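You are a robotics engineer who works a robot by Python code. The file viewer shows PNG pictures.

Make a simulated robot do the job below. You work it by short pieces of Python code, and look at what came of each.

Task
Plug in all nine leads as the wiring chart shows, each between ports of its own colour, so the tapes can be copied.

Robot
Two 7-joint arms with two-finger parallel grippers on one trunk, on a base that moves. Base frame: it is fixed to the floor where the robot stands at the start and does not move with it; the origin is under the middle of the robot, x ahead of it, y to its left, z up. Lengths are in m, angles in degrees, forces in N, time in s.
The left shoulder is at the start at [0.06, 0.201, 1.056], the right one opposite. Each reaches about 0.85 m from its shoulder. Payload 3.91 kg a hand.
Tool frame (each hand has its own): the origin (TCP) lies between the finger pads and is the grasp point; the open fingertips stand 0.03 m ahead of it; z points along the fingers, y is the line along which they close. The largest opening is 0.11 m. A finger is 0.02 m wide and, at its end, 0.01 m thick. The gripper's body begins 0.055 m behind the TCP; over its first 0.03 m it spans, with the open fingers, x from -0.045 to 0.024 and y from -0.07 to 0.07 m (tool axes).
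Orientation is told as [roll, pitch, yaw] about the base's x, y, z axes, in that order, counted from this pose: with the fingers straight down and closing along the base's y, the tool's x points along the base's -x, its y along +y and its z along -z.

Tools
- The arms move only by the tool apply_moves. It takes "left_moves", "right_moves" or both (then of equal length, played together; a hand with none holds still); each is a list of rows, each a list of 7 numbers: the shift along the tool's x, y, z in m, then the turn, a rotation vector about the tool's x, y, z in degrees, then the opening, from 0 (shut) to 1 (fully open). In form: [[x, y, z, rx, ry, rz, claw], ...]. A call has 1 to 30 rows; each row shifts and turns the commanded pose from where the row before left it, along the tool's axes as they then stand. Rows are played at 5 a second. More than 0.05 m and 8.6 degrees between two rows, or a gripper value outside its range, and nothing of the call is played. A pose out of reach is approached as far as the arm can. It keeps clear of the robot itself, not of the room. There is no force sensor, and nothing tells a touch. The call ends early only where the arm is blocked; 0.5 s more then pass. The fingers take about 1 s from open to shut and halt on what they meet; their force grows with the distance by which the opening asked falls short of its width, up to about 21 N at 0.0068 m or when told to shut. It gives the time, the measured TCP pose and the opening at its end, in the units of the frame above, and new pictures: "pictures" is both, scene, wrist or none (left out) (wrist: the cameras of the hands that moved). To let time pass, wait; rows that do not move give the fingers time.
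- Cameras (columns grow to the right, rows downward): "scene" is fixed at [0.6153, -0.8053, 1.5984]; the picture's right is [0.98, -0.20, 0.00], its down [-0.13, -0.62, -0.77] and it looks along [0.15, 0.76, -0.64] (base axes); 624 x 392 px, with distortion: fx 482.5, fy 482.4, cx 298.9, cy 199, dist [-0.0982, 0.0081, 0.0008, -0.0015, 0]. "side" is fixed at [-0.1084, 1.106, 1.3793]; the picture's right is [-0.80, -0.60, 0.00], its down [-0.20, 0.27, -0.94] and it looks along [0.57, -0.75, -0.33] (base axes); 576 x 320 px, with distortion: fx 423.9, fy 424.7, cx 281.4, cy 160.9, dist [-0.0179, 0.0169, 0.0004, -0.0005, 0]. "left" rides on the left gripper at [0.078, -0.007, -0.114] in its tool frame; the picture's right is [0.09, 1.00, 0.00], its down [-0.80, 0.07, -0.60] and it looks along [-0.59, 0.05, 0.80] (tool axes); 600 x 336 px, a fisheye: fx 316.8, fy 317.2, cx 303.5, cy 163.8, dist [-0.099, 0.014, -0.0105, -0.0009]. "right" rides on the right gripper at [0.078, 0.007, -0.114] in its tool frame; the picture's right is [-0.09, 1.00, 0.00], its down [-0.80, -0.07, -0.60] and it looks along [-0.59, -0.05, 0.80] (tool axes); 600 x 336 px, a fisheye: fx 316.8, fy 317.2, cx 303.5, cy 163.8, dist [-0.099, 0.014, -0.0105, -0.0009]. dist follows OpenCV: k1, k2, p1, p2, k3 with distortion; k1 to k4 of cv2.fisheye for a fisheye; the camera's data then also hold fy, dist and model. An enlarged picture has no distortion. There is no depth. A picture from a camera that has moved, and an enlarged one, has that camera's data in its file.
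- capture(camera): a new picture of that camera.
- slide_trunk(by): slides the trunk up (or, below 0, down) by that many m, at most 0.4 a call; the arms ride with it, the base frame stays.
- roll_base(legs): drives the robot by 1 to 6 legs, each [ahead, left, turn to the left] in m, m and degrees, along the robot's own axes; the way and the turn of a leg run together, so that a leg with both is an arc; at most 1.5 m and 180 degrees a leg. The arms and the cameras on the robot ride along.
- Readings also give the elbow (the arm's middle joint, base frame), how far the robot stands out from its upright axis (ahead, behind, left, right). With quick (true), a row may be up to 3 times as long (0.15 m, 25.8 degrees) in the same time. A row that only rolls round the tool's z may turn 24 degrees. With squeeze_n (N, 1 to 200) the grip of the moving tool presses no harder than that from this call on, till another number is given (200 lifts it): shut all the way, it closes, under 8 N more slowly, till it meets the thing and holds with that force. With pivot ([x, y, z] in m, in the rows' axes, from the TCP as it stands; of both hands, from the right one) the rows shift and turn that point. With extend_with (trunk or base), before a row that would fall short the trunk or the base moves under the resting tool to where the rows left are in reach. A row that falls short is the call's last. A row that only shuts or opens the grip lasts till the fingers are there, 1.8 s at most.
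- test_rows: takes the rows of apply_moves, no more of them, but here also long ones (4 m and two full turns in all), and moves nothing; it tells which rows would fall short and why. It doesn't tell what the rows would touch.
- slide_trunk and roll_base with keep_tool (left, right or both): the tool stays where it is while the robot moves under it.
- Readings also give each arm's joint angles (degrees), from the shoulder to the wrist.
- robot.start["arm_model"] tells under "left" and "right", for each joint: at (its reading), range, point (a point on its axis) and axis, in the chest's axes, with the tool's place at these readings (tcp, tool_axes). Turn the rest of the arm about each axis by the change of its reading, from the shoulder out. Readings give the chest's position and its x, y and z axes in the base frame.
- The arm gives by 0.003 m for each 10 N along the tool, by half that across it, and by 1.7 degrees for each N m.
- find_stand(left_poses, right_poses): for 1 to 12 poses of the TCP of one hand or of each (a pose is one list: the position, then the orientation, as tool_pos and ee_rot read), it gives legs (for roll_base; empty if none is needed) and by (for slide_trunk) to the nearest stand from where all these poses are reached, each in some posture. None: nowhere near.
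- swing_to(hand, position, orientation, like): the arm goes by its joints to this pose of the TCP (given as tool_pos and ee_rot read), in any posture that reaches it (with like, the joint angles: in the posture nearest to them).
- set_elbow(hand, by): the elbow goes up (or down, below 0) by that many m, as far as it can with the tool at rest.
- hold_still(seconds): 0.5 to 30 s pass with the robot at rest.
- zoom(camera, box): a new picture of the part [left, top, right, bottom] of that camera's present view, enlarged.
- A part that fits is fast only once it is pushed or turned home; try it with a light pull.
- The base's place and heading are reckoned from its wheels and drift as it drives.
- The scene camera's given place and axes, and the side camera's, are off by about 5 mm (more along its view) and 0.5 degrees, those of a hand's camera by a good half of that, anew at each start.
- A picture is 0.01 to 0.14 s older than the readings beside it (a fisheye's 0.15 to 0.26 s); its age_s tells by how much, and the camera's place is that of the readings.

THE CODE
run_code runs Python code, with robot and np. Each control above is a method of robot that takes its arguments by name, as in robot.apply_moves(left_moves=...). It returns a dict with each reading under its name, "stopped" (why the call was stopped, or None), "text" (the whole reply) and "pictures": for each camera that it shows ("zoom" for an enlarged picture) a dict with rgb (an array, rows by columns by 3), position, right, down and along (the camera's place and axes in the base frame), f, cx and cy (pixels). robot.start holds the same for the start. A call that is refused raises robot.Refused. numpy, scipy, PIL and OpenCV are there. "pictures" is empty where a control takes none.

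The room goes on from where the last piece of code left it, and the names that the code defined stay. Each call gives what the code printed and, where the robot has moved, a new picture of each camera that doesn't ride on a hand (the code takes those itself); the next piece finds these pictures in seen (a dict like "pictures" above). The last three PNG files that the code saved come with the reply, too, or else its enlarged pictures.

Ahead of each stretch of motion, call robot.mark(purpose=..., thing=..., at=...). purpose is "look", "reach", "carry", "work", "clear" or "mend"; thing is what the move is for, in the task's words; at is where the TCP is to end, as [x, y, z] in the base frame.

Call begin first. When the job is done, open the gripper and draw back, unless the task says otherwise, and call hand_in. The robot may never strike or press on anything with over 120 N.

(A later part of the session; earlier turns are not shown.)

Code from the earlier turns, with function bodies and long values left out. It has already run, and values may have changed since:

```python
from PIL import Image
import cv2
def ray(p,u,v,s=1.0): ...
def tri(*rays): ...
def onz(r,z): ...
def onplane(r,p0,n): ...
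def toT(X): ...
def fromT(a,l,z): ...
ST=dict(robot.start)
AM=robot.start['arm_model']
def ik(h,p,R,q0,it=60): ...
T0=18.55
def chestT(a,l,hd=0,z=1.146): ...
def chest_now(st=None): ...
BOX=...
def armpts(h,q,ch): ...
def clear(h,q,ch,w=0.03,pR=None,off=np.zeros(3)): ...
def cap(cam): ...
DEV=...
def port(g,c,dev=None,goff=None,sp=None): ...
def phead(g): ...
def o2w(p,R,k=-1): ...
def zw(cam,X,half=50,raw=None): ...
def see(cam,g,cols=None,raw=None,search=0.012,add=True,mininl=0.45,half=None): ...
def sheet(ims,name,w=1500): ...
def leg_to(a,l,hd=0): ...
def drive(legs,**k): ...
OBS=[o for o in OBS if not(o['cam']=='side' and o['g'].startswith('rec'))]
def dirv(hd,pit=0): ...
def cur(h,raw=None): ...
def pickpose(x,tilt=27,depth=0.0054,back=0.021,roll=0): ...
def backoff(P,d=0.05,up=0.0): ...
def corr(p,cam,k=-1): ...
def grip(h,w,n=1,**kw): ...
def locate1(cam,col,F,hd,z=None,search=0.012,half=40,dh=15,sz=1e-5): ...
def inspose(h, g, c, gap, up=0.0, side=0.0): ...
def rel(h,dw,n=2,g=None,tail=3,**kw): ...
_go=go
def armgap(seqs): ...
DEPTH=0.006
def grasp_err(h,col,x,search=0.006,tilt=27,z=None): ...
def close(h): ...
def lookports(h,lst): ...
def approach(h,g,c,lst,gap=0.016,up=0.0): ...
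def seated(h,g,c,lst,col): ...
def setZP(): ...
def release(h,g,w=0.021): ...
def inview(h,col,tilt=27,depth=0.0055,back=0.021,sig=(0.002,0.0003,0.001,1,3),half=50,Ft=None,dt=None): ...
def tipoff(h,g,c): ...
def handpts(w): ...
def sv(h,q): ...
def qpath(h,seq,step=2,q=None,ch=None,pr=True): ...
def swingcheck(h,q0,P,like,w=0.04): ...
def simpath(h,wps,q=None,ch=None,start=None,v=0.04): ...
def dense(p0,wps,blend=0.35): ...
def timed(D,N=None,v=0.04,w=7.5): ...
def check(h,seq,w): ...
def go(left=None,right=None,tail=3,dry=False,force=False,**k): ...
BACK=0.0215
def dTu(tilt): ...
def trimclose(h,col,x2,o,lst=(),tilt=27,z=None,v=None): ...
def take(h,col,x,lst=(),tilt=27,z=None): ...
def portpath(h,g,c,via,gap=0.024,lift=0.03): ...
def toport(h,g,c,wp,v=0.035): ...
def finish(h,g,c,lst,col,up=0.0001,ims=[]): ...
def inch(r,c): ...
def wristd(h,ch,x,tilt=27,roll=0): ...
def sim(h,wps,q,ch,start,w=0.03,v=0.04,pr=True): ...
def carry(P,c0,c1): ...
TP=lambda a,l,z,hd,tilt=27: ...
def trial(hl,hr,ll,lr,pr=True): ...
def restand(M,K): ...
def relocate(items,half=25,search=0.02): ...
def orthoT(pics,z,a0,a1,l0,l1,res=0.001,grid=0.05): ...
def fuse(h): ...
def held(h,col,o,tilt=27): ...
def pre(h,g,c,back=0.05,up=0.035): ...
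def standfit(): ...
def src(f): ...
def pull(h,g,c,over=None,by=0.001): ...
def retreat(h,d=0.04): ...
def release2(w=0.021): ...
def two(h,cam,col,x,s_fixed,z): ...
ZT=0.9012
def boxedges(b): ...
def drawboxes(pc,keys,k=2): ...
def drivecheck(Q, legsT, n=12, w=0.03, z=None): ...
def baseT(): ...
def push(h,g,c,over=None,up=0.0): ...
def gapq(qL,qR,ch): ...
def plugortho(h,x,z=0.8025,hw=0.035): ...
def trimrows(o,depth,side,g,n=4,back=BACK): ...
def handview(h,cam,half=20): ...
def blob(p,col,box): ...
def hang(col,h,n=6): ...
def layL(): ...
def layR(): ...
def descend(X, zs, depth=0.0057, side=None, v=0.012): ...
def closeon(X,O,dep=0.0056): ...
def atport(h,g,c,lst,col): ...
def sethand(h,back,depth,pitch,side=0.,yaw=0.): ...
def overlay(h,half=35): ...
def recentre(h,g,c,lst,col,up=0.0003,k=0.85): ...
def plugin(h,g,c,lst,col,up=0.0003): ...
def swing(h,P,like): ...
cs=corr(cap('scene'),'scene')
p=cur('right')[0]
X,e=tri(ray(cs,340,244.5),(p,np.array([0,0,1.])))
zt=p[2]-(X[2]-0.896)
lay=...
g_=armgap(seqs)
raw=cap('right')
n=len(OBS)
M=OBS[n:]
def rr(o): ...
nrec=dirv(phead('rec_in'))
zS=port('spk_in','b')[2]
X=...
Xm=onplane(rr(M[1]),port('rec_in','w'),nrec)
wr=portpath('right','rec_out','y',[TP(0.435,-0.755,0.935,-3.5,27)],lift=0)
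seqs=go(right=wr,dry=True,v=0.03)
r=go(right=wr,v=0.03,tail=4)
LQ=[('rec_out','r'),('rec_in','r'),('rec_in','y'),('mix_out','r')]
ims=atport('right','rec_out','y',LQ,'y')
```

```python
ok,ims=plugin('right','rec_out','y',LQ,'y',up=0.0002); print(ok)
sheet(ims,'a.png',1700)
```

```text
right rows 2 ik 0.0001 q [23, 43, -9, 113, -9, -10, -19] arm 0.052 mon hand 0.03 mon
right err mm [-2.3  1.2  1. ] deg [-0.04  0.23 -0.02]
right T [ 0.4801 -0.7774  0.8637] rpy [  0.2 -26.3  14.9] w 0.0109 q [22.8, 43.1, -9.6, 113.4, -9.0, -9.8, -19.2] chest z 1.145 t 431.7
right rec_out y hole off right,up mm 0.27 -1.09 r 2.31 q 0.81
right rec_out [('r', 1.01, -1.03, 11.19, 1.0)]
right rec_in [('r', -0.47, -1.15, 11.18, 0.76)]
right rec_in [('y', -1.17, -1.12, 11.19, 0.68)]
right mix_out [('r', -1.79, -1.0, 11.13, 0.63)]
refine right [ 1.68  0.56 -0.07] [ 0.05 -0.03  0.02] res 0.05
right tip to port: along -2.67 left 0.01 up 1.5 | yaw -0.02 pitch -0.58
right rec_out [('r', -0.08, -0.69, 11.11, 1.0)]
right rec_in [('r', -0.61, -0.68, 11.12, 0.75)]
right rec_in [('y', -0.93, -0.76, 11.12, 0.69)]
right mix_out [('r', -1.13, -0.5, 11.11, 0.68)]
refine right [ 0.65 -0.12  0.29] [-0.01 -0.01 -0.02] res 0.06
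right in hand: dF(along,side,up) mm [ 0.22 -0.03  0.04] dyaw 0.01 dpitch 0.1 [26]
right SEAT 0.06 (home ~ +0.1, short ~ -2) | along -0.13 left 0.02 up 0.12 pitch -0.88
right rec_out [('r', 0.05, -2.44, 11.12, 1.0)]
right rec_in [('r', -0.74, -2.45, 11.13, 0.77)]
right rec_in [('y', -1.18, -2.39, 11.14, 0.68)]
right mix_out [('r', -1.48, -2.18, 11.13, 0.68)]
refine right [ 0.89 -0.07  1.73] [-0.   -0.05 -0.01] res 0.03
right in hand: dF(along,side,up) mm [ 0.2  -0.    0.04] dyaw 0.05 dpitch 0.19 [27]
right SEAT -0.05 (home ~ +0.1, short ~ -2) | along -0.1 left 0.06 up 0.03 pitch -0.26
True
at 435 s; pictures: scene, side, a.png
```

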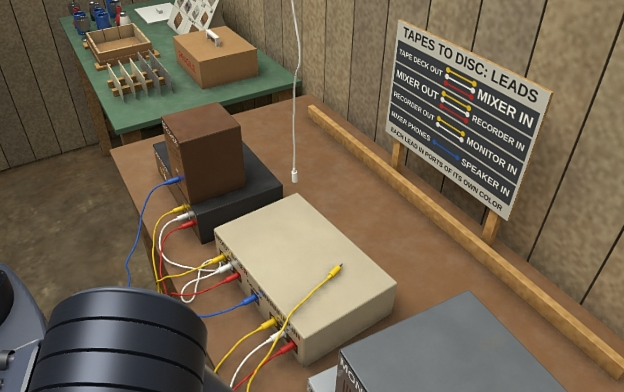

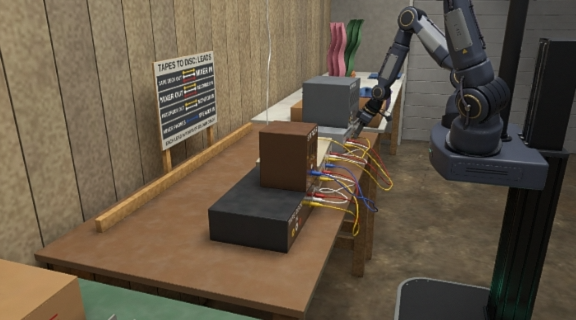

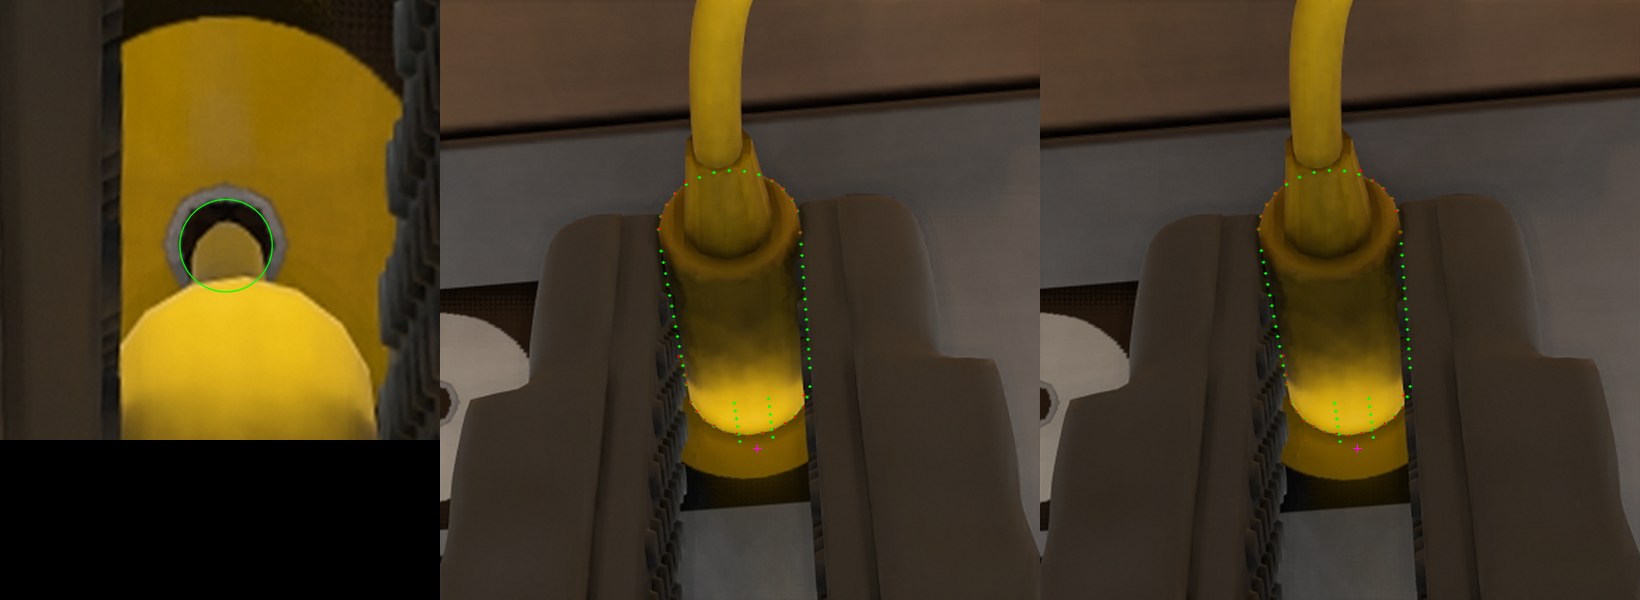

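```python
cs=corr(cap('scene'),'scene')
xy,v1,_=locate1('scene','y',onz(ray(cs,339,266),ZT),T0+25,z=ZT,half=22,search=0.012,dh=24)
PR=pickpose(xy,27,DEPTH,BACK)
wr=[retreat('right'),TP(0.445,-0.72,0.985,0,27),TP(0.50,-0.57,1.02,12,27),TP(0.61,-0.485,1.01,22,27),backoff(PR,0.035)]
seqs=go(right=wr,gr=0.03,dry=True); g_=armgap(seqs); qpath('right',seqs['right'],3); assert g_>0.05
ch=o2w(*chest_now()); q=np.array(ST['right_joint angles']); cl=[]
for p_,R_,u in seqs['right']:
    q,_=ik('right',ch[1].T@(p_-ch[0]),ch[1].T@R_,q); cl.append(float(clear('right',q,ch,0.03,(p_,R_))[1][0]))
print(cl); assert min(cl)>0.015
release('right','rec_out')
robot.mark(purpose='reach',thing='free plug of the yellow lead',at=wr[-1][0].round(3).tolist())
r=go(right=wr,gr=0.03,tail=4); print(r['stopped']); fuse('right')
xy,v2,_=locate1('right','y',xy[:3],xy[3],z=ZT,half=50,search=0.008,dh=6)
sheet([v1,v2],'a.png',1300)
```

```text
scene y front T [ 0.7085 -0.4438  0.9012] head 21.3 [50]
right rows 16 ik 0.0001 q [-25, 61, -21, 75, 5, 24, -12] arm 0.04 mon hand 0.018 mon
every row is in reach
arm gap 0.246
0 [21, 42, -10, 111, -8, -7, -19] 0.0 sv 0.056
3 [7, 26, -18, 124, -5, -2, -19] 0.0001 sv 0.04
6 [-24, 26, -33, 124, 0, 5, -13] 0.0 sv 0.046
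9 [-34, 35, -31, 113, 2, 12, -10] 0.0 sv 0.063
12 [-28, 48, -22, 91, 3, 21, -13] 0.0 sv 0.08
15 [-25, 61, -21, 75, 5, 24, -12] 0.0 sv 0.087
[0.018, 0.031, 0.044, 0.057, 0.062, 0.055, 0.046, 0.046, 0.055, 0.075, 0.088, 0.103, 0.099, 0.079, 0.06, 0.052]
right width 0.0211
right rows 16 ik 0.0001 q [-25, 61, -21, 75, 5, 24, -12] arm 0.041 mon hand 0.019 mon
right err mm [-4.3  1.8  0.1] deg [-0.07 -0.19  0.25]
right T [ 0.6656 -0.4561  0.9574] rpy [ -0.2 -27.1  40.2] w 0.03 q [-25.6, 61.1, -21.9, 76.0, 7.6, 22.7, -13.7] chest z 1.1451 t 439.7
None
fuse right [-1.28  0.    0.34] [-0.1  -0.01 -0.06]
right y front T [ 0.7069 -0.4429  0.9012] head 21.3 [50]
at 440 s; pictures: scene, side, a.png
```

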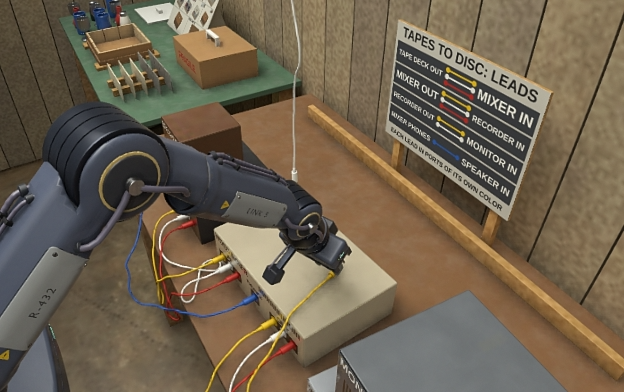

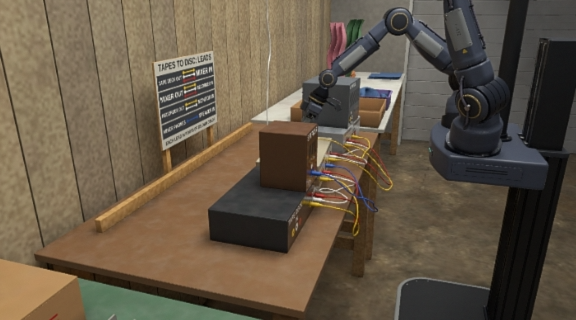

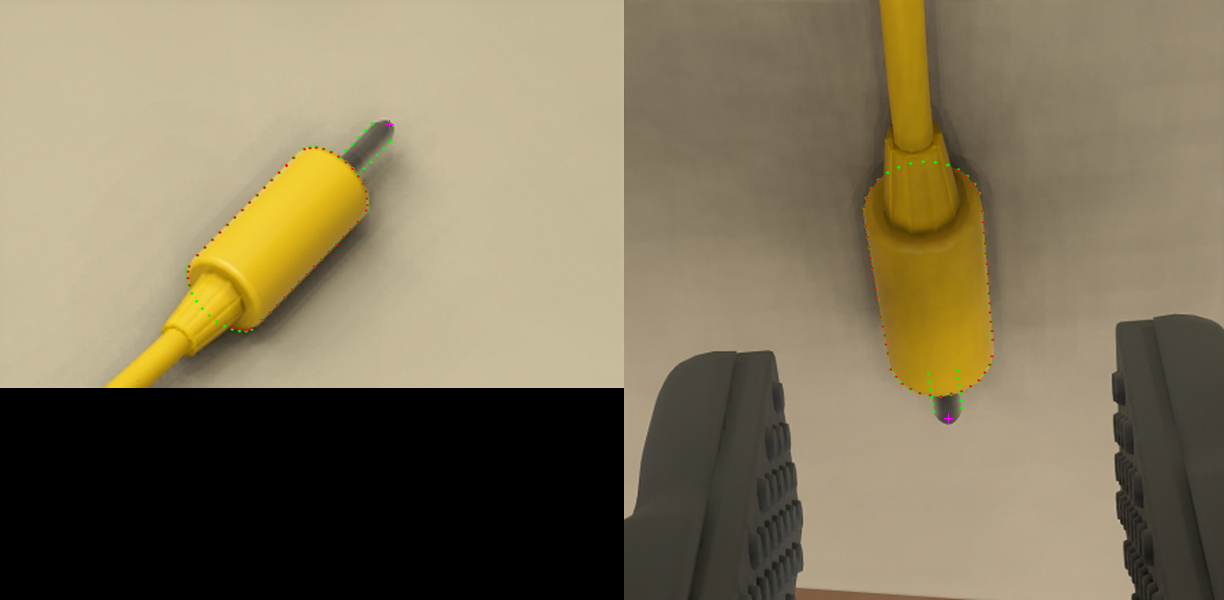

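```python
X=dict(right=('y',xy))
O,ims,st=descend(X,dict(right=ZT))
if not st and all(abs(o[1])<0.0042 for o in O.values()): ims+=closeon(X,O)
sheet(ims+[overlay('right')],'a.png',1900)
wr=portpath('right','mon_in','y',[TP(0.58,-0.50,1.01,15,27),TP(0.46,-0.59,1.03,3,27),TP(0.42,-0.69,1.01,-3,27),pre('right','mon_in','y')],lift=0.035)
seqs=go(right=wr,dry=True,v=0.035); g_=armgap(seqs); qpath('right',seqs['right'],2)
```

```text
right rows 5 ik 0.0001 q [-23, 67, -21, 70, 8, 23, -14] arm 0.087 mix hand 0.022 mix
right err mm [ 1.  -0.8 -0.7] deg [-0.07 -0.06 -0.22]
right T [ 0.683  -0.4536  0.9258] rpy [ -0.1 -27.   39.7] w 0.0299 q [-23.4, 66.6, -21.2, 70.5, 7.9, 22.5, -13.4] chest z 1.1451 t 441.5
fuse right [-0.44  0.04 -0.35] [-0.05  0.03 -0.03]
right y front T [ 0.7066 -0.4435  0.9012] head 21.3 [51]
right back,side,depth mm [20.37  1.16  5.87]
right width 0.0113 trim [0. 0. 0.]
right in hand: dF(along,side,up) mm [ 1.23 -0.   -0.16] dyaw 0.4 dpitch 0.0 [47]
held back,depth 21.6 5.7
right rows 17 ik 0.0001 q [-2, 30, -24, 121, -2, -2, -14] arm 0.059 mon hand 0.033 mix
every row is in reach
arm gap 0.235
0 [-24, 66, -22, 70, 8, 24, -13] 0.0 sv 0.084
2 [-28, 57, -24, 81, 7, 23, -11] 0.0 sv 0.085
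4 [-33, 47, -28, 96, 7, 18, -9] 0.0 sv 0.078
6 [-39, 39, -35, 109, 6, 14, -6] 0.0 sv 0.07
8 [-45, 32, -43, 121, 5, 10, -4] 0.0 sv 0.063
10 [-46, 25, -50, 129, 3, 6, -5] 0.0 sv 0.054
12 [-33, 20, -48, 133, 0, 2, -10] 0.0001 sv 0.04
14 [-6, 24, -28, 127, -2, -2, -15] 0.0 sv 0.039
16 [-2, 30, -24, 121, -2, -2, -14] 0.0 sv 0.047
at 443 s; pictures: scene, side, a.png
```

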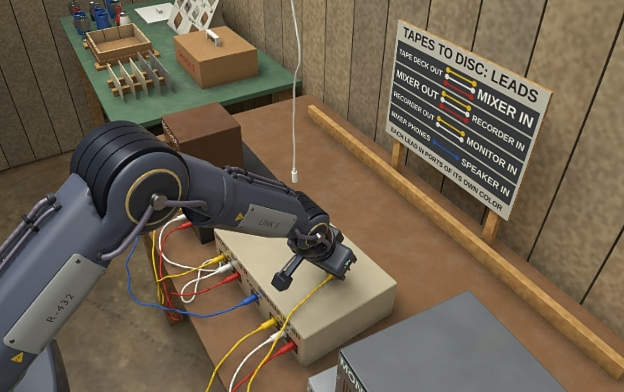

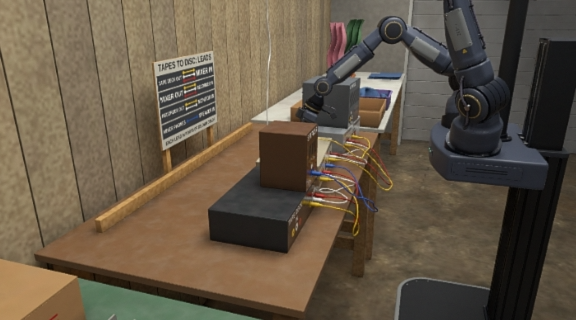

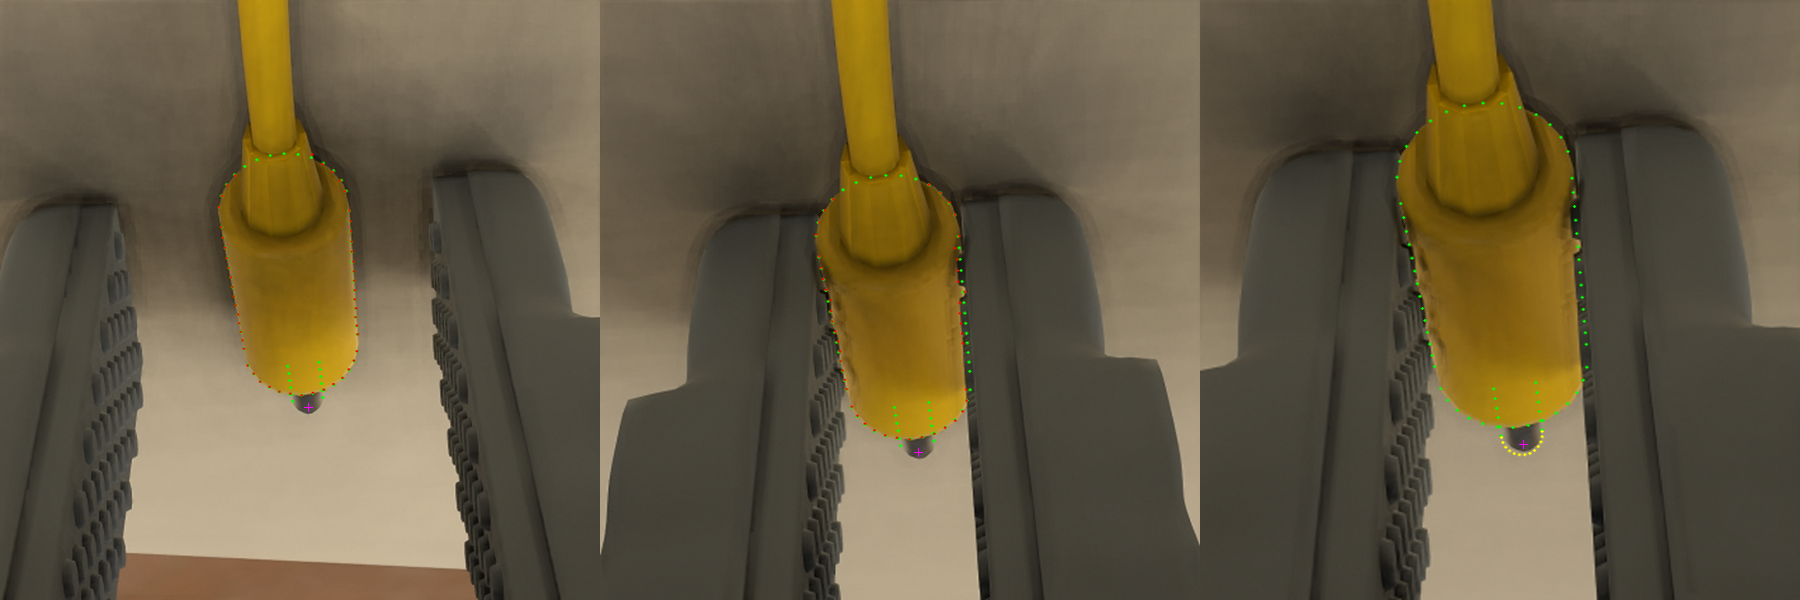

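```python
robot.mark(purpose='carry',thing='yellow lead to the monitor IN',at=wr[-1][0].round(3).tolist())
r=go(right=wr,v=0.035,tail=4); print(r['stopped'])
LN=[('rec_out','r'),('rec_out','w'),('rec_in','y'),('mix_out','r'),('mix_ph','b')]
ims=atport('right','mon_in','y',LN,'y'); sheet(ims+[overlay('right')],'a.png',1950)
```

```text
right rows 17 ik 0.0001 q [-2, 30, -24, 121, -2, -2, -14] arm 0.059 mon hand 0.033 mix
right err mm [-1.6  0.6  0.4] deg [-0.02  0.09  0.19]
right T [ 0.4769 -0.7226  0.957 ] rpy [  0.  -26.9  14.8] w 0.0115 q [-2.3, 30.0, -24.4, 121.4, -4.3, -1.7, -11.9] chest z 1.1452 t 447.2
None
right mon_in y hole off right,up mm -0.04 -0.74 r 2.27 q 1.0
right rec_out [('r', 0.35, -1.29, 11.11, 1.0)]
right rec_out [('w', 0.27, -1.27, 11.13, 1.0)]
right rec_in [('y', -0.44, -1.16, 11.11, 0.78)]
right mix_out [('r', -0.79, -0.81, 11.11, 0.77)]
right mix_ph [('b', -1.57, -1.18, 11.13, 0.48)]
refine right [0.56 0.18 0.28] [-0.04 -0.05  0.  ] res 0.02
right in hand: dF(along,side,up) mm [-0.19 -0.04 -0.04] dyaw -0.28 dpitch -0.16 [31]
held back,depth,pitch 21.4 5.7 -0.2
right tip to port: along -9.42 left -1.39 up 0.41 | yaw -0.04 pitch -0.16
at 449 s; pictures: scene, side, a.png
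```

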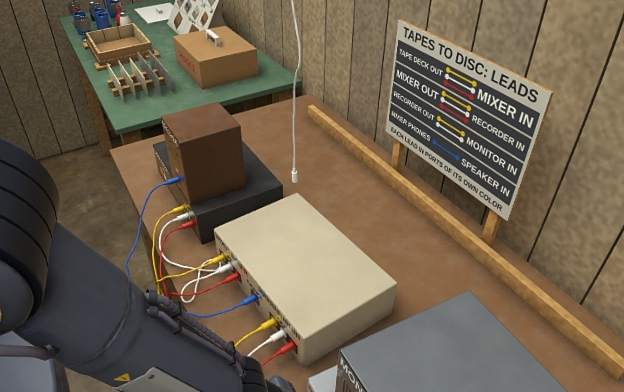

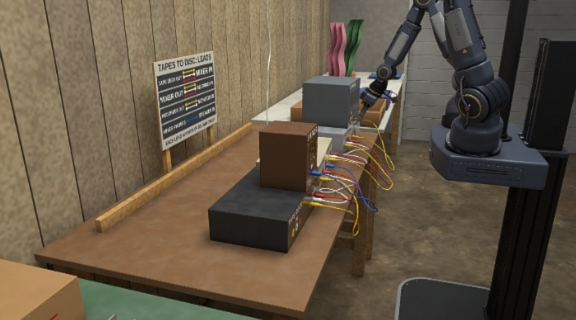

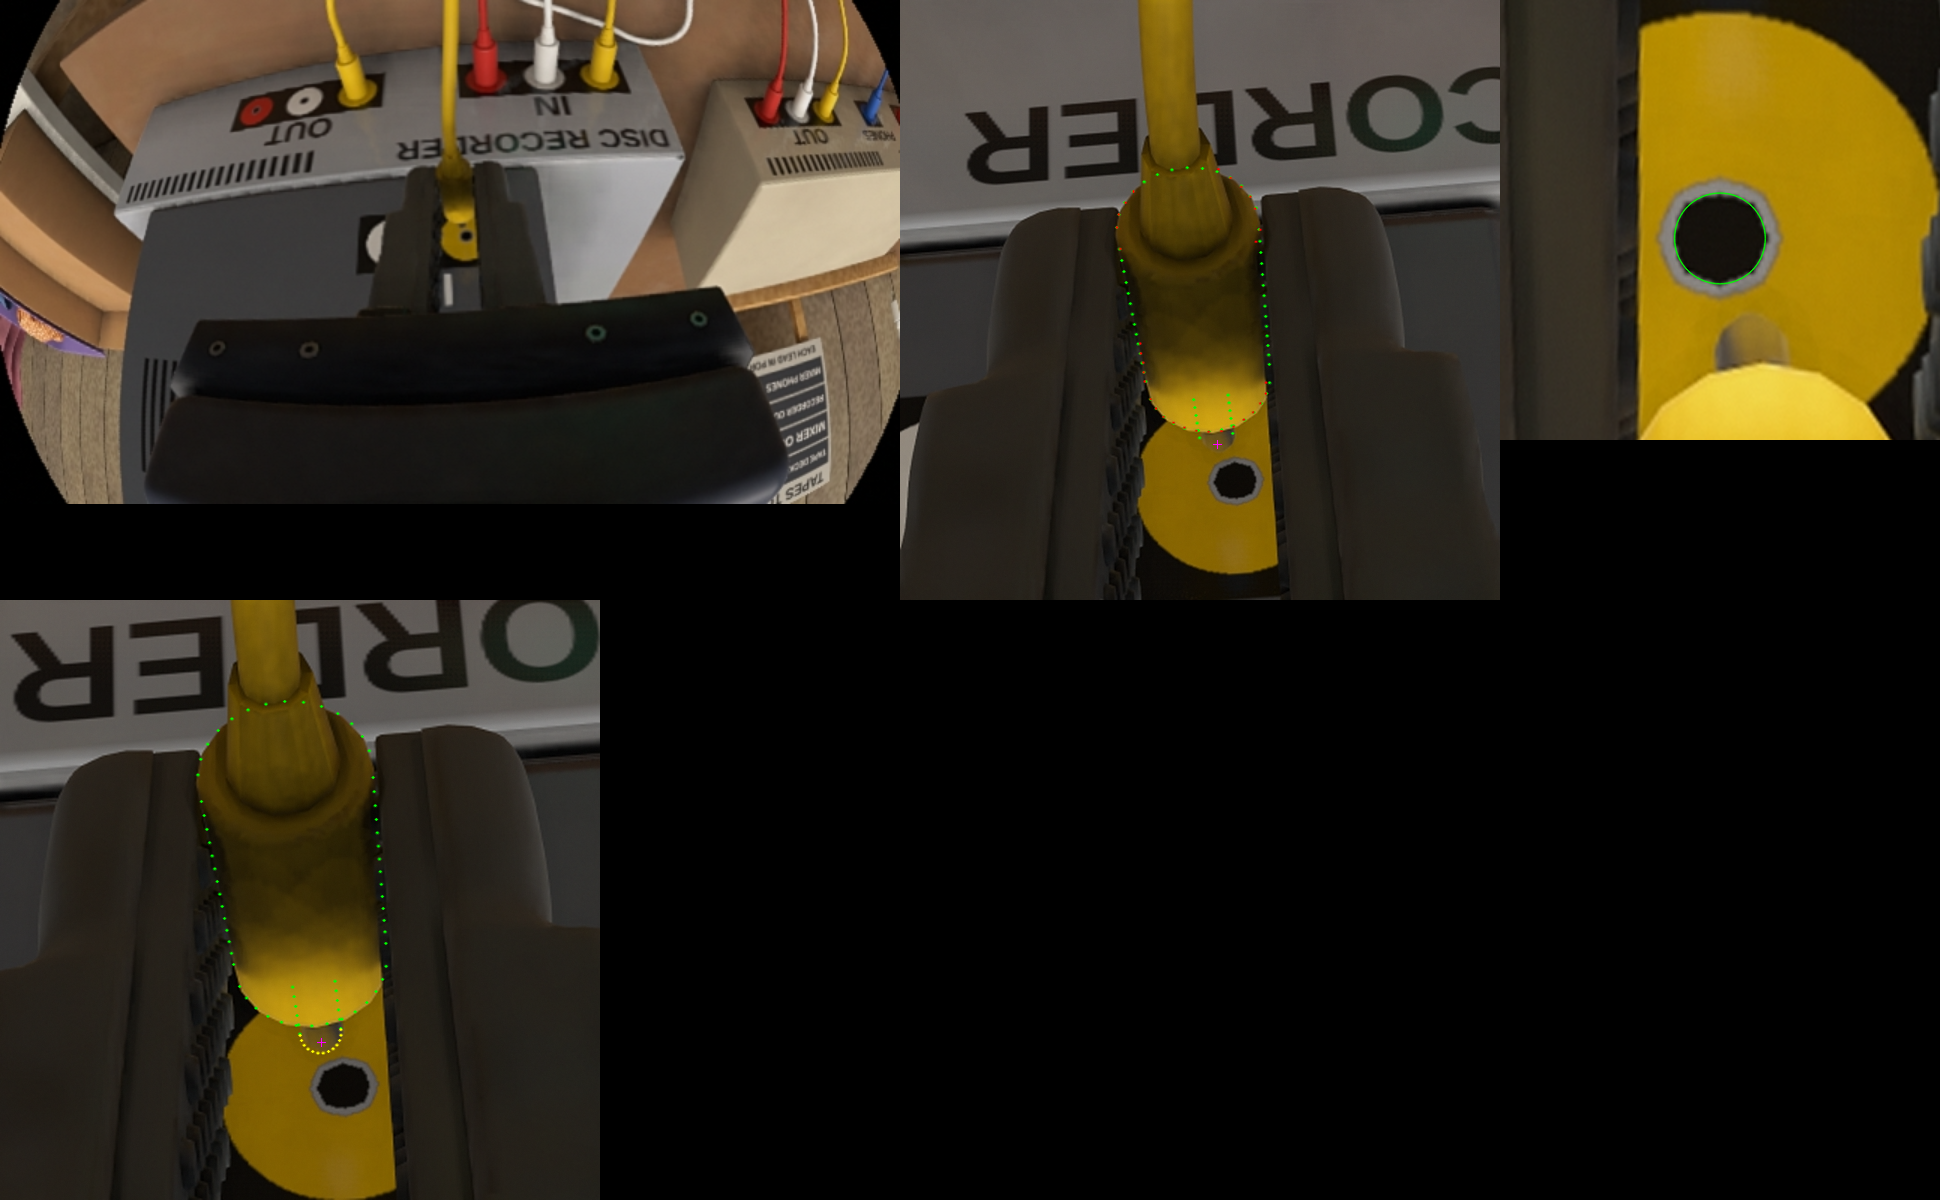

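```python
LN=[('rec_out','r'),('rec_out','w'),('rec_in','y'),('mix_out','r'),('mix_ph','b')]
P=inspose('right','mon_in','y',0.0,0.0003)
robot.mark(purpose='work',thing='yellow lead plug into MONITOR IN',at=P[0].round(3).tolist())
ok,ims=plugin('right','mon_in','y',LN,'y',up=0.0003); print(ok)
sheet(ims,'a.png',600)
```

```text
right rows 2 ik 0.0001 q [-2, 31, -24, 120, -4, -1, -12] arm 0.052 mon hand 0.03 mon
right err mm [-2.4  0.9  0.4] deg [-0.14  0.16 -0.1 ]
right T [ 0.4833 -0.7226  0.9573] rpy [ -0.1 -26.8  14.8] w 0.0115 q [-2.7, 30.6, -24.4, 120.2, -4.0, -1.0, -11.6] chest z 1.1452 t 449.9
right mon_in y hole off right,up mm -1.42 -0.03 r 2.36 q 0.81
right rec_out [('r', -0.54, -0.19, 11.11, 1.0)]
right rec_out [('w', -0.74, -0.21, 11.15, 1.0)]
right rec_in [('y', -1.69, -0.76, 11.15, 0.78)]
right mix_out [('r', -2.16, -0.79, 11.12, 0.77)]
right mix_ph [('b', -3.03, -1.42, 11.05, 0.58)]
refine right [ 1.3  -1.17 -0.51] [ 0.12  0.03 -0.05] res 0.05
right tip to port: along -3.18 left -0.16 up 0.62 | yaw -0.03 pitch -0.2
right rec_out [('r', -0.63, -1.03, 11.05, 1.0)]
right rec_out [('w', -0.56, -1.1, 11.09, 1.0)]
right rec_in [('y', -0.66, -1.45, 11.09, 0.81)]
right mix_out [('r', -0.86, -1.36, 11.11, 0.78)]
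right mix_ph [('b', -1.08, -1.68, 10.89, 0.56)]
refine right [ 0.14 -0.39  1.06] [ 0.01 -0.02 -0.07] res 0.06
right in hand: dF(along,side,up) mm [ 0.1  -0.03  0.01] dyaw -0.1 dpitch 0.07 [28]
right SEAT -0.3 (home ~ +0.1, short ~ -2) | along 0.18 left -0.05 up -0.3 pitch -0.93
right rec_out [('r', 0.28, 0.08, 11.11, 1.0)]
right rec_out [('w', 0.3, -0.16, 11.12, 1.0)]
right rec_in [('y', -0.51, -0.84, 11.13, 0.79)]
right mix_out [('r', -1.04, -0.96, 11.13, 0.77)]
right mix_ph [('b', -2.05, -1.84, 11.09, 0.59)]
refine right [ 0.65 -0.05 -0.36] [ 0.11  0.02 -0.08] res 0.07
right in hand: dF(along,side,up) mm [ 0.09 -0.04  0.02] dyaw -0.15 dpitch 0.1 [28]
right SEAT -0.31 (home ~ +0.1, short ~ -2) | along 0.2 left 0.1 up -0.31 pitch -0.28
True
at 453 s; pictures: scene, side, a.png
```

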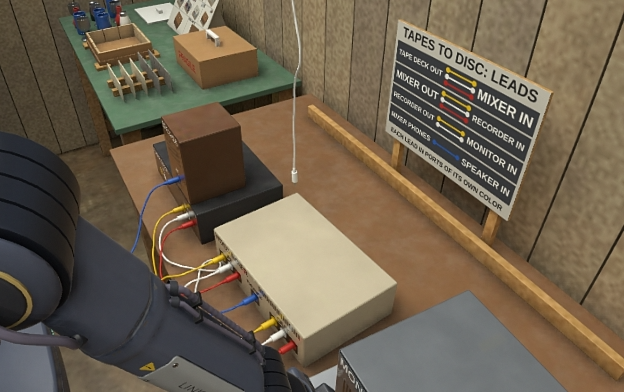

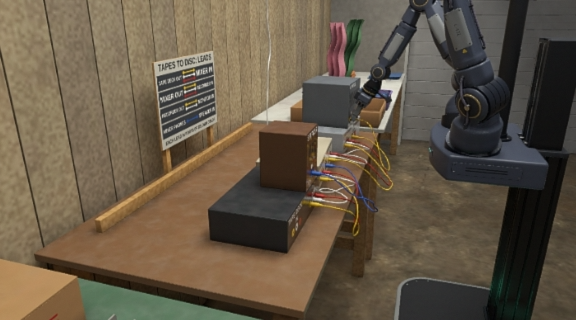

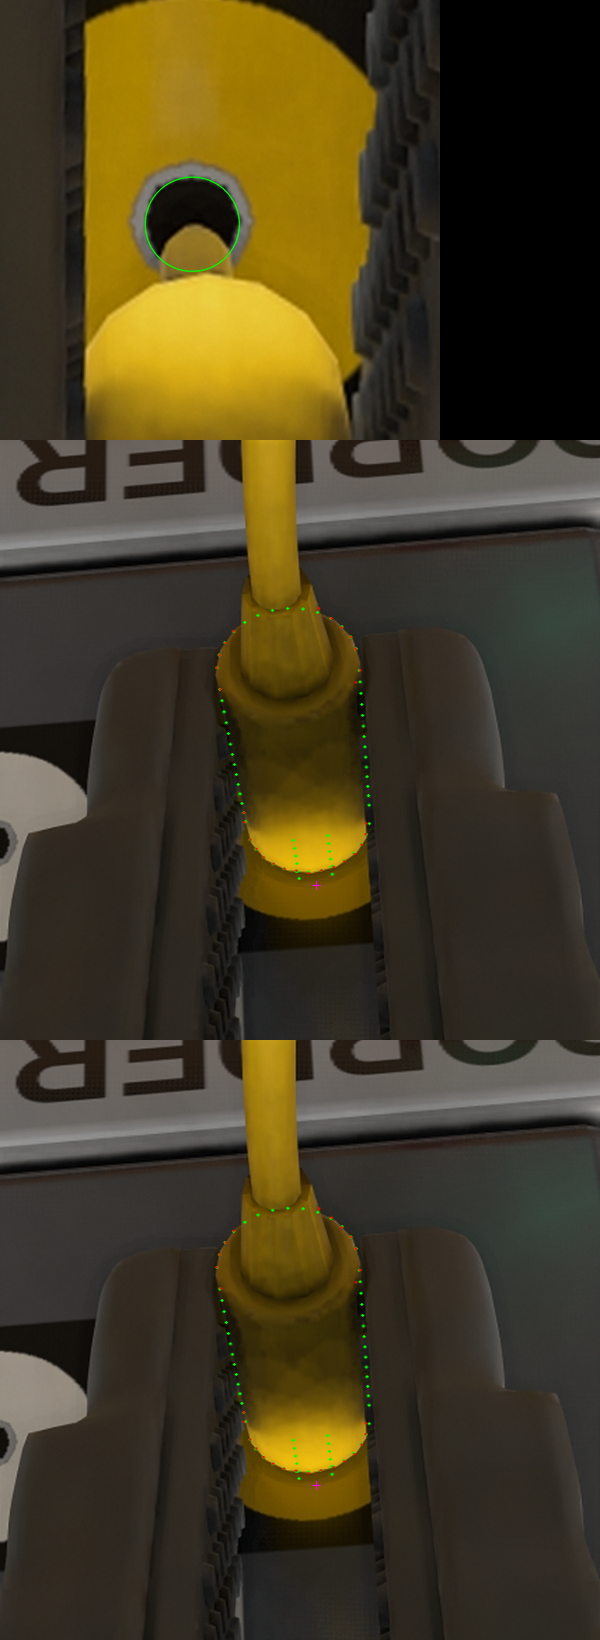

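```python
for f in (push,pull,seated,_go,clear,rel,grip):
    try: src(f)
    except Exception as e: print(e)
print(BOX if 'BOX' in globals() else None)
print(baseT(), ST['left_joint angles'], ST['right_joint angles'])
for h in('left','right'): print(h,toT(cur(h)[0]))
```

```text
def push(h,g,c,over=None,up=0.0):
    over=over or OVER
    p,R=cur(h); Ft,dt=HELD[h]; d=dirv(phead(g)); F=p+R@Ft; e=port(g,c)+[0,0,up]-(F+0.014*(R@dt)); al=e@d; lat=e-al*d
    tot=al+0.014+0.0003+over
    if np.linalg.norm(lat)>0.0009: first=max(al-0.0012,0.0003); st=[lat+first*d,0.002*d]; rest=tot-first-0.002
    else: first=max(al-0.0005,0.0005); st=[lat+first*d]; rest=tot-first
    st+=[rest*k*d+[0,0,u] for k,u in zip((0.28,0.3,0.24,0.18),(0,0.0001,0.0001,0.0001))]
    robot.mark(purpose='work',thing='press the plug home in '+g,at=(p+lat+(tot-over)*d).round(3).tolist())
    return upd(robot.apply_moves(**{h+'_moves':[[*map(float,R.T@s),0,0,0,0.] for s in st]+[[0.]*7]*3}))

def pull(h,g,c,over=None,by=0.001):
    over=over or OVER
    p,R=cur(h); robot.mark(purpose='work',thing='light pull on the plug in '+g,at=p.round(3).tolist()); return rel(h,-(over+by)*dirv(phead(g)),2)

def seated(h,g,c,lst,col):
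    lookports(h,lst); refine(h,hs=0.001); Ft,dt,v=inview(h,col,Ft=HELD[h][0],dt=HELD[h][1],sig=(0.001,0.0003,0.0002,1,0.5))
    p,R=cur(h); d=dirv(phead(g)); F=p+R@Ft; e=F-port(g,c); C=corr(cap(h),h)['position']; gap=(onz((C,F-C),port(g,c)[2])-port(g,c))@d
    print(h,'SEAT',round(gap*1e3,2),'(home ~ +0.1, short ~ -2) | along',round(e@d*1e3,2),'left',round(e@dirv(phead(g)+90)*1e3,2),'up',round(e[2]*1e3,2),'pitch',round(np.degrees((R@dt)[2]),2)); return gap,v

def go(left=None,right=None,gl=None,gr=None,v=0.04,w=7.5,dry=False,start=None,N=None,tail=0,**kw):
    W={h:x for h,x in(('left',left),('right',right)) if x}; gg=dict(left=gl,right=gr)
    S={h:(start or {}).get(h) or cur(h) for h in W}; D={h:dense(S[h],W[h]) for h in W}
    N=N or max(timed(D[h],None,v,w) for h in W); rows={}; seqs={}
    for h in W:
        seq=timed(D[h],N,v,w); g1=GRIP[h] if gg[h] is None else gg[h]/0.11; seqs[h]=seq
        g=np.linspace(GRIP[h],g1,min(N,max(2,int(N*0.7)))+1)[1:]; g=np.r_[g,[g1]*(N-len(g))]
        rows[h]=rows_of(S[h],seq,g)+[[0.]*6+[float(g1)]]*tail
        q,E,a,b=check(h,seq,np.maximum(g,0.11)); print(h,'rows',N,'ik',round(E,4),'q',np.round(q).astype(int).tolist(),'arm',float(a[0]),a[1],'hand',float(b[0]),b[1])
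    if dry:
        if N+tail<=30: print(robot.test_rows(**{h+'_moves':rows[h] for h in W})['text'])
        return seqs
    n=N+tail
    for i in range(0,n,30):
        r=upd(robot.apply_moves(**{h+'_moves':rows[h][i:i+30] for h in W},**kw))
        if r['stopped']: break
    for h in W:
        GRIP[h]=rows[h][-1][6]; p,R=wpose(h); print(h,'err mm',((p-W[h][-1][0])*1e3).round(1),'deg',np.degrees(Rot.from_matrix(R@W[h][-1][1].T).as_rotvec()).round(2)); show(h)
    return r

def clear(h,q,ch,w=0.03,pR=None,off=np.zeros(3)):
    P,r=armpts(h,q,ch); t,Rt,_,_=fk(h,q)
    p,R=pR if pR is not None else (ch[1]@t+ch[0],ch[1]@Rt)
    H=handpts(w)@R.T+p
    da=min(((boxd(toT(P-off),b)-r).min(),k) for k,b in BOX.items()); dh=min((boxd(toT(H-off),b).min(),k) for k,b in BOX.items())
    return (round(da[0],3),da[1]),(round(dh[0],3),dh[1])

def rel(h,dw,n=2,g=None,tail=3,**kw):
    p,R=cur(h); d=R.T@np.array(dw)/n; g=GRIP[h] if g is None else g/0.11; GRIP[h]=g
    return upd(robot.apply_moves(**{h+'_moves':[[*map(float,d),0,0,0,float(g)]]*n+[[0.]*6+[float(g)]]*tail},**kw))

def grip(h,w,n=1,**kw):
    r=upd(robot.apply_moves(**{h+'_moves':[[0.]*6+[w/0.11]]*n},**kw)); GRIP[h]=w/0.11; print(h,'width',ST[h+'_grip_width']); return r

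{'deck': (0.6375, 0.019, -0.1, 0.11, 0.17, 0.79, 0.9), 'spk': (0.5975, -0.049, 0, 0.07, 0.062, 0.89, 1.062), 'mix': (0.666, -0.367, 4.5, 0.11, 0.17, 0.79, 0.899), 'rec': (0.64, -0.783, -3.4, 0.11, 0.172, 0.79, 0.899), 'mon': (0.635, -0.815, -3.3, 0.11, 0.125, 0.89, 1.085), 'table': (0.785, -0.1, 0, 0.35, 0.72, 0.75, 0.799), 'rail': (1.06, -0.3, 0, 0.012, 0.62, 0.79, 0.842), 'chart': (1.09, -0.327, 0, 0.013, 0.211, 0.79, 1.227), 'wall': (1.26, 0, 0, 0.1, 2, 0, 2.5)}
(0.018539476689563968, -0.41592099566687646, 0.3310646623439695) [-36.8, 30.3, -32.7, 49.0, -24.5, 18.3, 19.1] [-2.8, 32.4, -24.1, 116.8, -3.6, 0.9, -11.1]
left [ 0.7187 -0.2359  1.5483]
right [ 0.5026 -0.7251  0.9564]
at 453 s; pictures: none, as the robot has not moved
```

```python
ch0=o2w(*chest_now()); print(toT(ch0[0]))
qR0=np.array(ST['right_joint angles']); qL0=np.array(ST['left_joint angles'])
Pr=cur('right'); 
for park in [TP(0.30,-0.78,1.05,-10,27),TP(0.28,-0.80,1.02,-15,20),TP(0.25,-0.80,1.02,-20,20),TP(0.33,-0.80,1.08,-15,27)]:
    qR,_=sim('right',[retreat('right',0.04),TP(0.42,-0.73,1.04,-4,27),park],qR0,ch0,Pr)
    print('   elbow etc', np.round(toT(armpts('right',qR,ch0)[0]).min(0),3),np.round(toT(armpts('right',qR,ch0)[0]).max(0),3))
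zt=1.49
for bl in(-0.62,-0.66,-0.70):
  for ba in (0.0,0.02):
    ch=chestT(ba,bl,0,1.145); S=carry(cur('left'),ch0,ch); print('BASE',ba,bl,toT(S[0]).round(3))
    W=[TP(0.72,-0.44,zt,22,90),TP(0.635,-0.50,zt-0.165,20,50),TP(0.505,-0.59,1.12,8,30),TP(0.435,-0.68,1.01,-2,27),TP(0.435,-0.785,0.935,-3,27)]
    P1=inspose('left','rec_out','w',0.024); d=dirv(phead('rec_out'))
    W+=[(P1[0]-0.025*d+[0,0,0.012],P1[1]),P1,inspose('left','rec_out','w',-0.004)]
    q,_=sim('left',W,qL0,ch,S); print('  gap',gapq(q,qR,ch))
im=zw('side',fromT(0.45,-1.1,0.85),70); Image.fromarray(im['rgb']).save('a.png')
```

```text
[ 0.0215 -0.4172  1.1456]
right q [-30, -28, -55, 142, -65, 33, 28] err 0.0 minsv 0.016 endsv 0.054 dq 18.3 N 9 arm 0.037 mon hand 0.015 mon
   elbow etc [-0.054 -0.797  1.146] [ 0.246 -0.619  1.399]
right q [-27, -19, -63, 141, -59, 27, 22] err 0.0 minsv 0.015 endsv 0.049 dq 10.7 N 9 arm 0.037 mon hand 0.015 mon
   elbow etc [-0.012 -0.789  1.133] [ 0.24  -0.619  1.43 ]
right q [-25, -29, -60, 145, -69, 36, 32] err 0.0 minsv 0.015 endsv 0.055 dq 18.7 N 10 arm 0.037 mon hand 0.015 mon
   elbow etc [-0.066 -0.787  1.133] [ 0.211 -0.619  1.399]
right q [-34, -25, -53, 135, -60, 38, 30] err 0.0 minsv 0.018 endsv 0.063 dq 16.7 N 8 arm 0.037 mon hand 0.015 mon
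   elbow etc [-0.037 -0.8    1.146] [ 0.277 -0.619  1.405]
BASE 0.0 -0.62 [ 0.698 -0.444  1.549]
left q [-61, 86, -29, 71, -8, 24, 57] err 0.0 minsv 0.043 endsv 0.086 dq 7.8 N 27 arm 0.032 mon hand 0.01 mon
  gap 0.128
BASE 0.02 -0.62 [ 0.718 -0.444  1.549]
left q [-64, 85, -29, 75, -7, 22, 59] err 0.0 minsv 0.043 endsv 0.088 dq 8.6 N 27 arm 0.032 mon hand 0.01 mon
  gap 0.12
BASE 0.0 -0.66 [ 0.698 -0.484  1.549]
left q [-59, 83, -29, 79, -9, 18, 56] err 0.0 minsv 0.043 endsv 0.087 dq 7.2 N 27 arm 0.032 mon hand 0.01 mon
  gap 0.161
BASE 0.02 -0.66 [ 0.718 -0.484  1.549]
left q [-62, 82, -30, 83, -9, 16, 57] err 0.0 minsv 0.043 endsv 0.089 dq 8.1 N 27 arm 0.032 mon hand 0.01 mon
  gap 0.152
BASE 0.0 -0.7 [ 0.698 -0.524  1.549]
left q [-57, 80, -30, 86, -11, 12, 54] err 0.0 minsv 0.043 endsv 0.086 dq 7.4 N 27 arm 0.032 mon hand 0.01 mon
  gap 0.189
BASE 0.02 -0.7 [ 0.718 -0.524  1.549]
left q [-60, 79, -31, 90, -10, 10, 56] err 0.0 minsv 0.042 endsv 0.087 dq 7.6 N 27 arm 0.032 mon hand 0.01 mon
  gap 0.174
at 453 s; pictures: a.png
```

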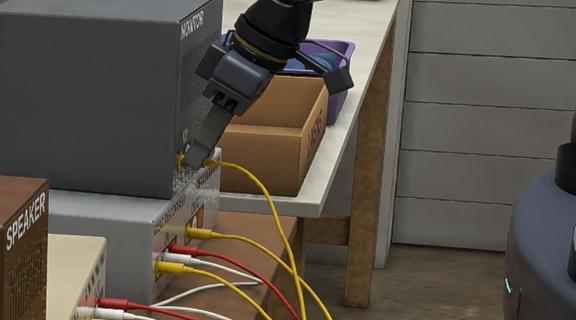

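```python
zc=corr(im,'side')
for uv in[(318,205),(398,2),(298,196),(328,75)]:
    for z in(0.78,0.80,0.9): print(uv,z,toT(onz(ray(zc,*uv),z)).round(3),end=' ; ')
    print()
for park in [TP(0.38,-0.85,1.06,-15,35),TP(0.36,-0.88,1.06,-25,35),TP(0.38,-0.86,1.10,-20,45),TP(0.34,-0.90,1.05,-30,40),TP(0.40,-0.85,1.12,-15,50),TP(0.30,-0.93,1.03,-40,40)]:
    qR,_=sim('right',[retreat('right',0.04),TP(0.44,-0.745,1.03,-6,30),park],qR0,ch0,Pr)
    print('   elbow etc', np.round(toT(armpts('right',qR,ch0)[0]).min(0),3),np.round(toT(armpts('right',qR,ch0)[0]).max(0),3),'gap',gapq([-61, 86, -29, 71, -8, 24, 57],qR,ch0))
```

```text
(318, 205) 0.78 [ 0.414 -1.158  0.78 ] ; (318, 205) 0.8 [ 0.409 -1.083  0.8  ] ; (318, 205) 0.9 [ 0.381 -0.71   0.9  ] ; 
(398, 2) 0.78 [ 0.407 -2.928  0.78 ] ; (398, 2) 0.8 [ 0.402 -2.795  0.8  ] ; (398, 2) 0.9 [ 0.376 -2.127  0.9  ] ; 
(298, 196) 0.78 [ 0.444 -1.195  0.78 ] ; (298, 196) 0.8 [ 0.437 -1.119  0.8  ] ; (298, 196) 0.9 [ 0.405 -0.741  0.9  ] ; 
(328, 75) 0.78 [ 0.48  -2.042  0.78 ] ; (328, 75) 0.8 [ 0.472 -1.938  0.8  ] ; (328, 75) 0.9 [ 0.434 -1.418  0.9  ] ; 
right q [8, -1, -33, 128, 16, 8, -47] err 0.0 minsv 0.01 endsv 0.011 dq 8.8 N 8 arm 0.037 mon hand 0.015 mon
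   elbow etc [ 0.08  -0.832  1.146] [ 0.314 -0.619  1.463] gap 0.109
right q [-15, -3, -59, 128, -20, 7, -6] err 0.0 minsv 0.007 endsv 0.01 dq 4.4 N 9 arm 0.037 mon hand 0.015 mon
   elbow etc [ 0.067 -0.851  1.146] [ 0.298 -0.619  1.461] gap 0.113
right q [-100, 8, -146, 131, 85, 11, -110] err 0.002 minsv 0.004 endsv 0.015 dq 54.3 N 9 arm 0.037 mon hand 0.015 mon
   elbow etc [ 0.074 -0.831  1.146] [ 0.3   -0.619  1.476] gap 0.099
right q [3, -1, -49, 132, -49, -6, 23] err 0.0 minsv 0.004 endsv 0.008 dq 12.0 N 10 arm 0.037 mon hand 0.015 mon
   elbow etc [ 0.078 -0.861  1.142] [ 0.273 -0.619  1.463] gap 0.109
right q [-13, -12, -48, 130, -40, 0, 7] err 0.0 minsv 0.004 endsv 0.02 dq 17.4 N 9 arm 0.037 mon hand 0.015 mon
   elbow etc [ 0.016 -0.826  1.146] [ 0.311 -0.619  1.451] gap 0.127
right q [10, 3, -51, 133, -38, -12, 16] err 0.0 minsv 0.01 endsv 0.017 dq 5.7 N 11 arm 0.037 mon hand 0.015 mon
   elbow etc [ 0.082 -0.88   1.122] [ 0.241 -0.619  1.462] gap 0.105
at 453 s; pictures: none, as the robot has not moved
```

```python
for park in [TP(0.42,-0.88,1.02,-25,27),TP(0.41,-0.90,1.02,-30,20),TP(0.42,-0.90,1.04,-30,15),TP(0.40,-0.93,1.03,-35,15),TP(0.42,-0.92,1.03,-35,27),TP(0.39,-0.90,1.02,-30,10)]:
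    qR,_=sim('right',[retreat('right',0.04),TP(0.445,-0.76,1.02,-8,25),park],qR0,ch0,Pr)
    print('   elbow etc', np.round(toT(armpts('right',qR,ch0)[0]).min(0),3),np.round(toT(armpts('right',qR,ch0)[0]).max(0),3),'gap',gapq([-61, 86, -29, 71, -8, 24, 57],qR,ch0))
```

```text
right q [9, 15, -33, 117, 0, 12, -17] err 0.0 minsv 0.032 endsv 0.032 dq 2.8 N 8 arm 0.037 mon hand 0.015 mon
   elbow etc [ 0.082 -0.857  1.127] [ 0.371 -0.619  1.448] gap 0.092
right q [6, 17, -39, 111, 0, 22, -13] err 0.0 minsv 0.036 endsv 0.048 dq 2.6 N 9 arm 0.037 mon hand 0.015 mon
   elbow etc [ 0.082 -0.879  1.133] [ 0.374 -0.619  1.445] gap 0.088
right q [2, 18, -41, 104, -1, 33, -10] err 0.0 minsv 0.036 endsv 0.063 dq 2.7 N 9 arm 0.037 mon hand 0.015 mon
   elbow etc [ 0.082 -0.884  1.146] [ 0.393 -0.619  1.445] gap 0.085
right q [8, 19, -41, 104, 2, 32, -12] err 0.0 minsv 0.035 endsv 0.062 dq 3.1 N 9 arm 0.037 mon hand 0.015 mon
   elbow etc [ 0.082 -0.912  1.146] [ 0.375 -0.619  1.441] gap 0.088
right q [5, 17, -40, 111, 1, 15, -9] err 0.0 minsv 0.035 endsv 0.04 dq 2.9 N 9 arm 0.037 mon hand 0.015 mon
   elbow etc [ 0.082 -0.889  1.137] [ 0.375 -0.619  1.446] gap 0.089
right q [6, 19, -41, 106, 0, 35, -13] err 0.0 minsv 0.036 endsv 0.066 dq 2.8 N 9 arm 0.037 mon hand 0.015 mon
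   elbow etc [ 0.082 -0.89   1.138] [ 0.372 -0.619  1.442] gap 0.087
at 453 s; pictures: none, as the robot has not moved
```

```python
print(AM['left']['range'])
park=TP(0.39,-0.90,1.03,-30,12)
release('right','mon_in')
robot.mark(purpose='clear',thing='yellow lead plug in MONITOR IN',at=park[0].round(3).tolist())
r=go(right=[retreat('right',0.045),TP(0.445,-0.755,1.03,-8,25),park],v=0.04,tail=1)
print(r['stopped'])
qR=np.array(ST['right_joint angles']); qL0=np.array(ST['left_joint angles'])
drivecheck({'left':qL0,'right':qR},[baseT(),(0.02,-0.62,0)])
ims=[zw('side',port('mon_in','y'),45)['rgb'],zw('scene',port('rec_out','y'),70)['rgb']]
sheet(ims,'a.png',700)
```

```text
[[-129.0, 129.0], [-84.0, 118.0], [-147.0, 147.0], [2.0, 152.0], [-164.0, 164.0], [-115.0, 115.0], [-172.0, 172.0]]
right width 0.021
right rows 9 ik 0.0001 q [3, 17, -43, 107, 0, 34, -13] arm 0.042 mon hand 0.02 mon
right err mm [-1.  -1.3  0.1] deg [ 0.08 -0.12  0.05]
right T [ 0.3886 -0.9009  1.0301] rpy [  0.1 -12.1 -11.4] w 0.021 q [3.7, 16.7, -42.5, 107.5, -0.3, 34.1, -13.5] chest z 1.1451 t 456.1
None
{'leftarm': (0.393, 'spk'), 'lefthand': (0.401, 'spk'), 'rightarm': (0.122, 'mon'), 'righthand': (0.096, 'mon')}
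at 456 s; pictures: scene, side, a.png
```

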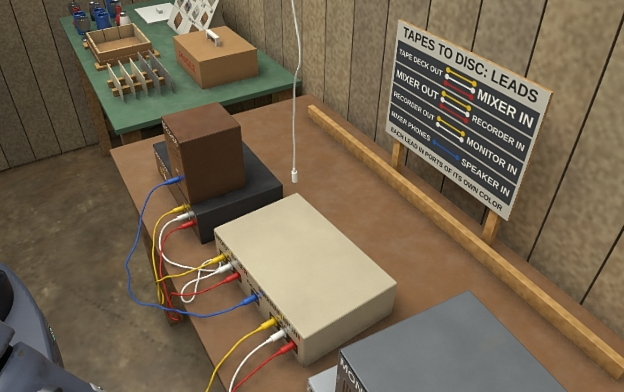

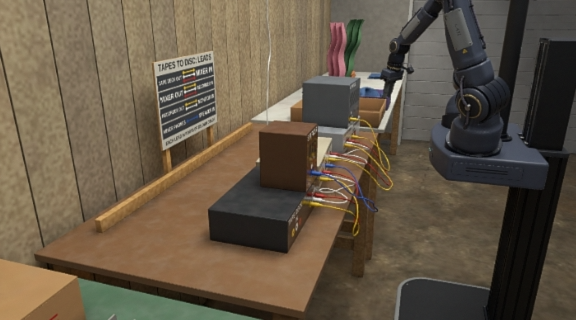

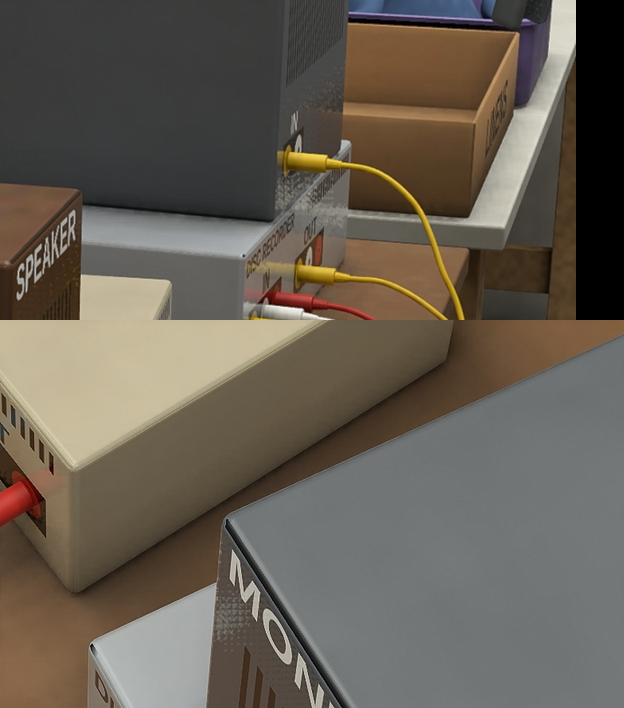

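```python
robot.mark(purpose='carry',thing='white lead to RECORDER OUT',at=fromT(0.718,-0.444,1.548).round(3).tolist())
r=drive([leg_to(0.02,-0.62,0)]); print(r['stopped'])
for h in('left','right'): print(h,toT(cur(h)[0]).round(3))
import time
ims=[]
for i in range(4):
    ims.append(zw('scene',fromT(0.70,-0.44,0.96),60)['rgb']); time.sleep(0.3)
sheet(ims,'a.png',400)
```

```text
base [ 0.0201 -0.6205  0.    ] 0.23 t 458.1
None
left [ 0.721 -0.441  1.548]
right [ 0.391 -1.105  1.029]
at 462 s; pictures: scene, side, a.png
```

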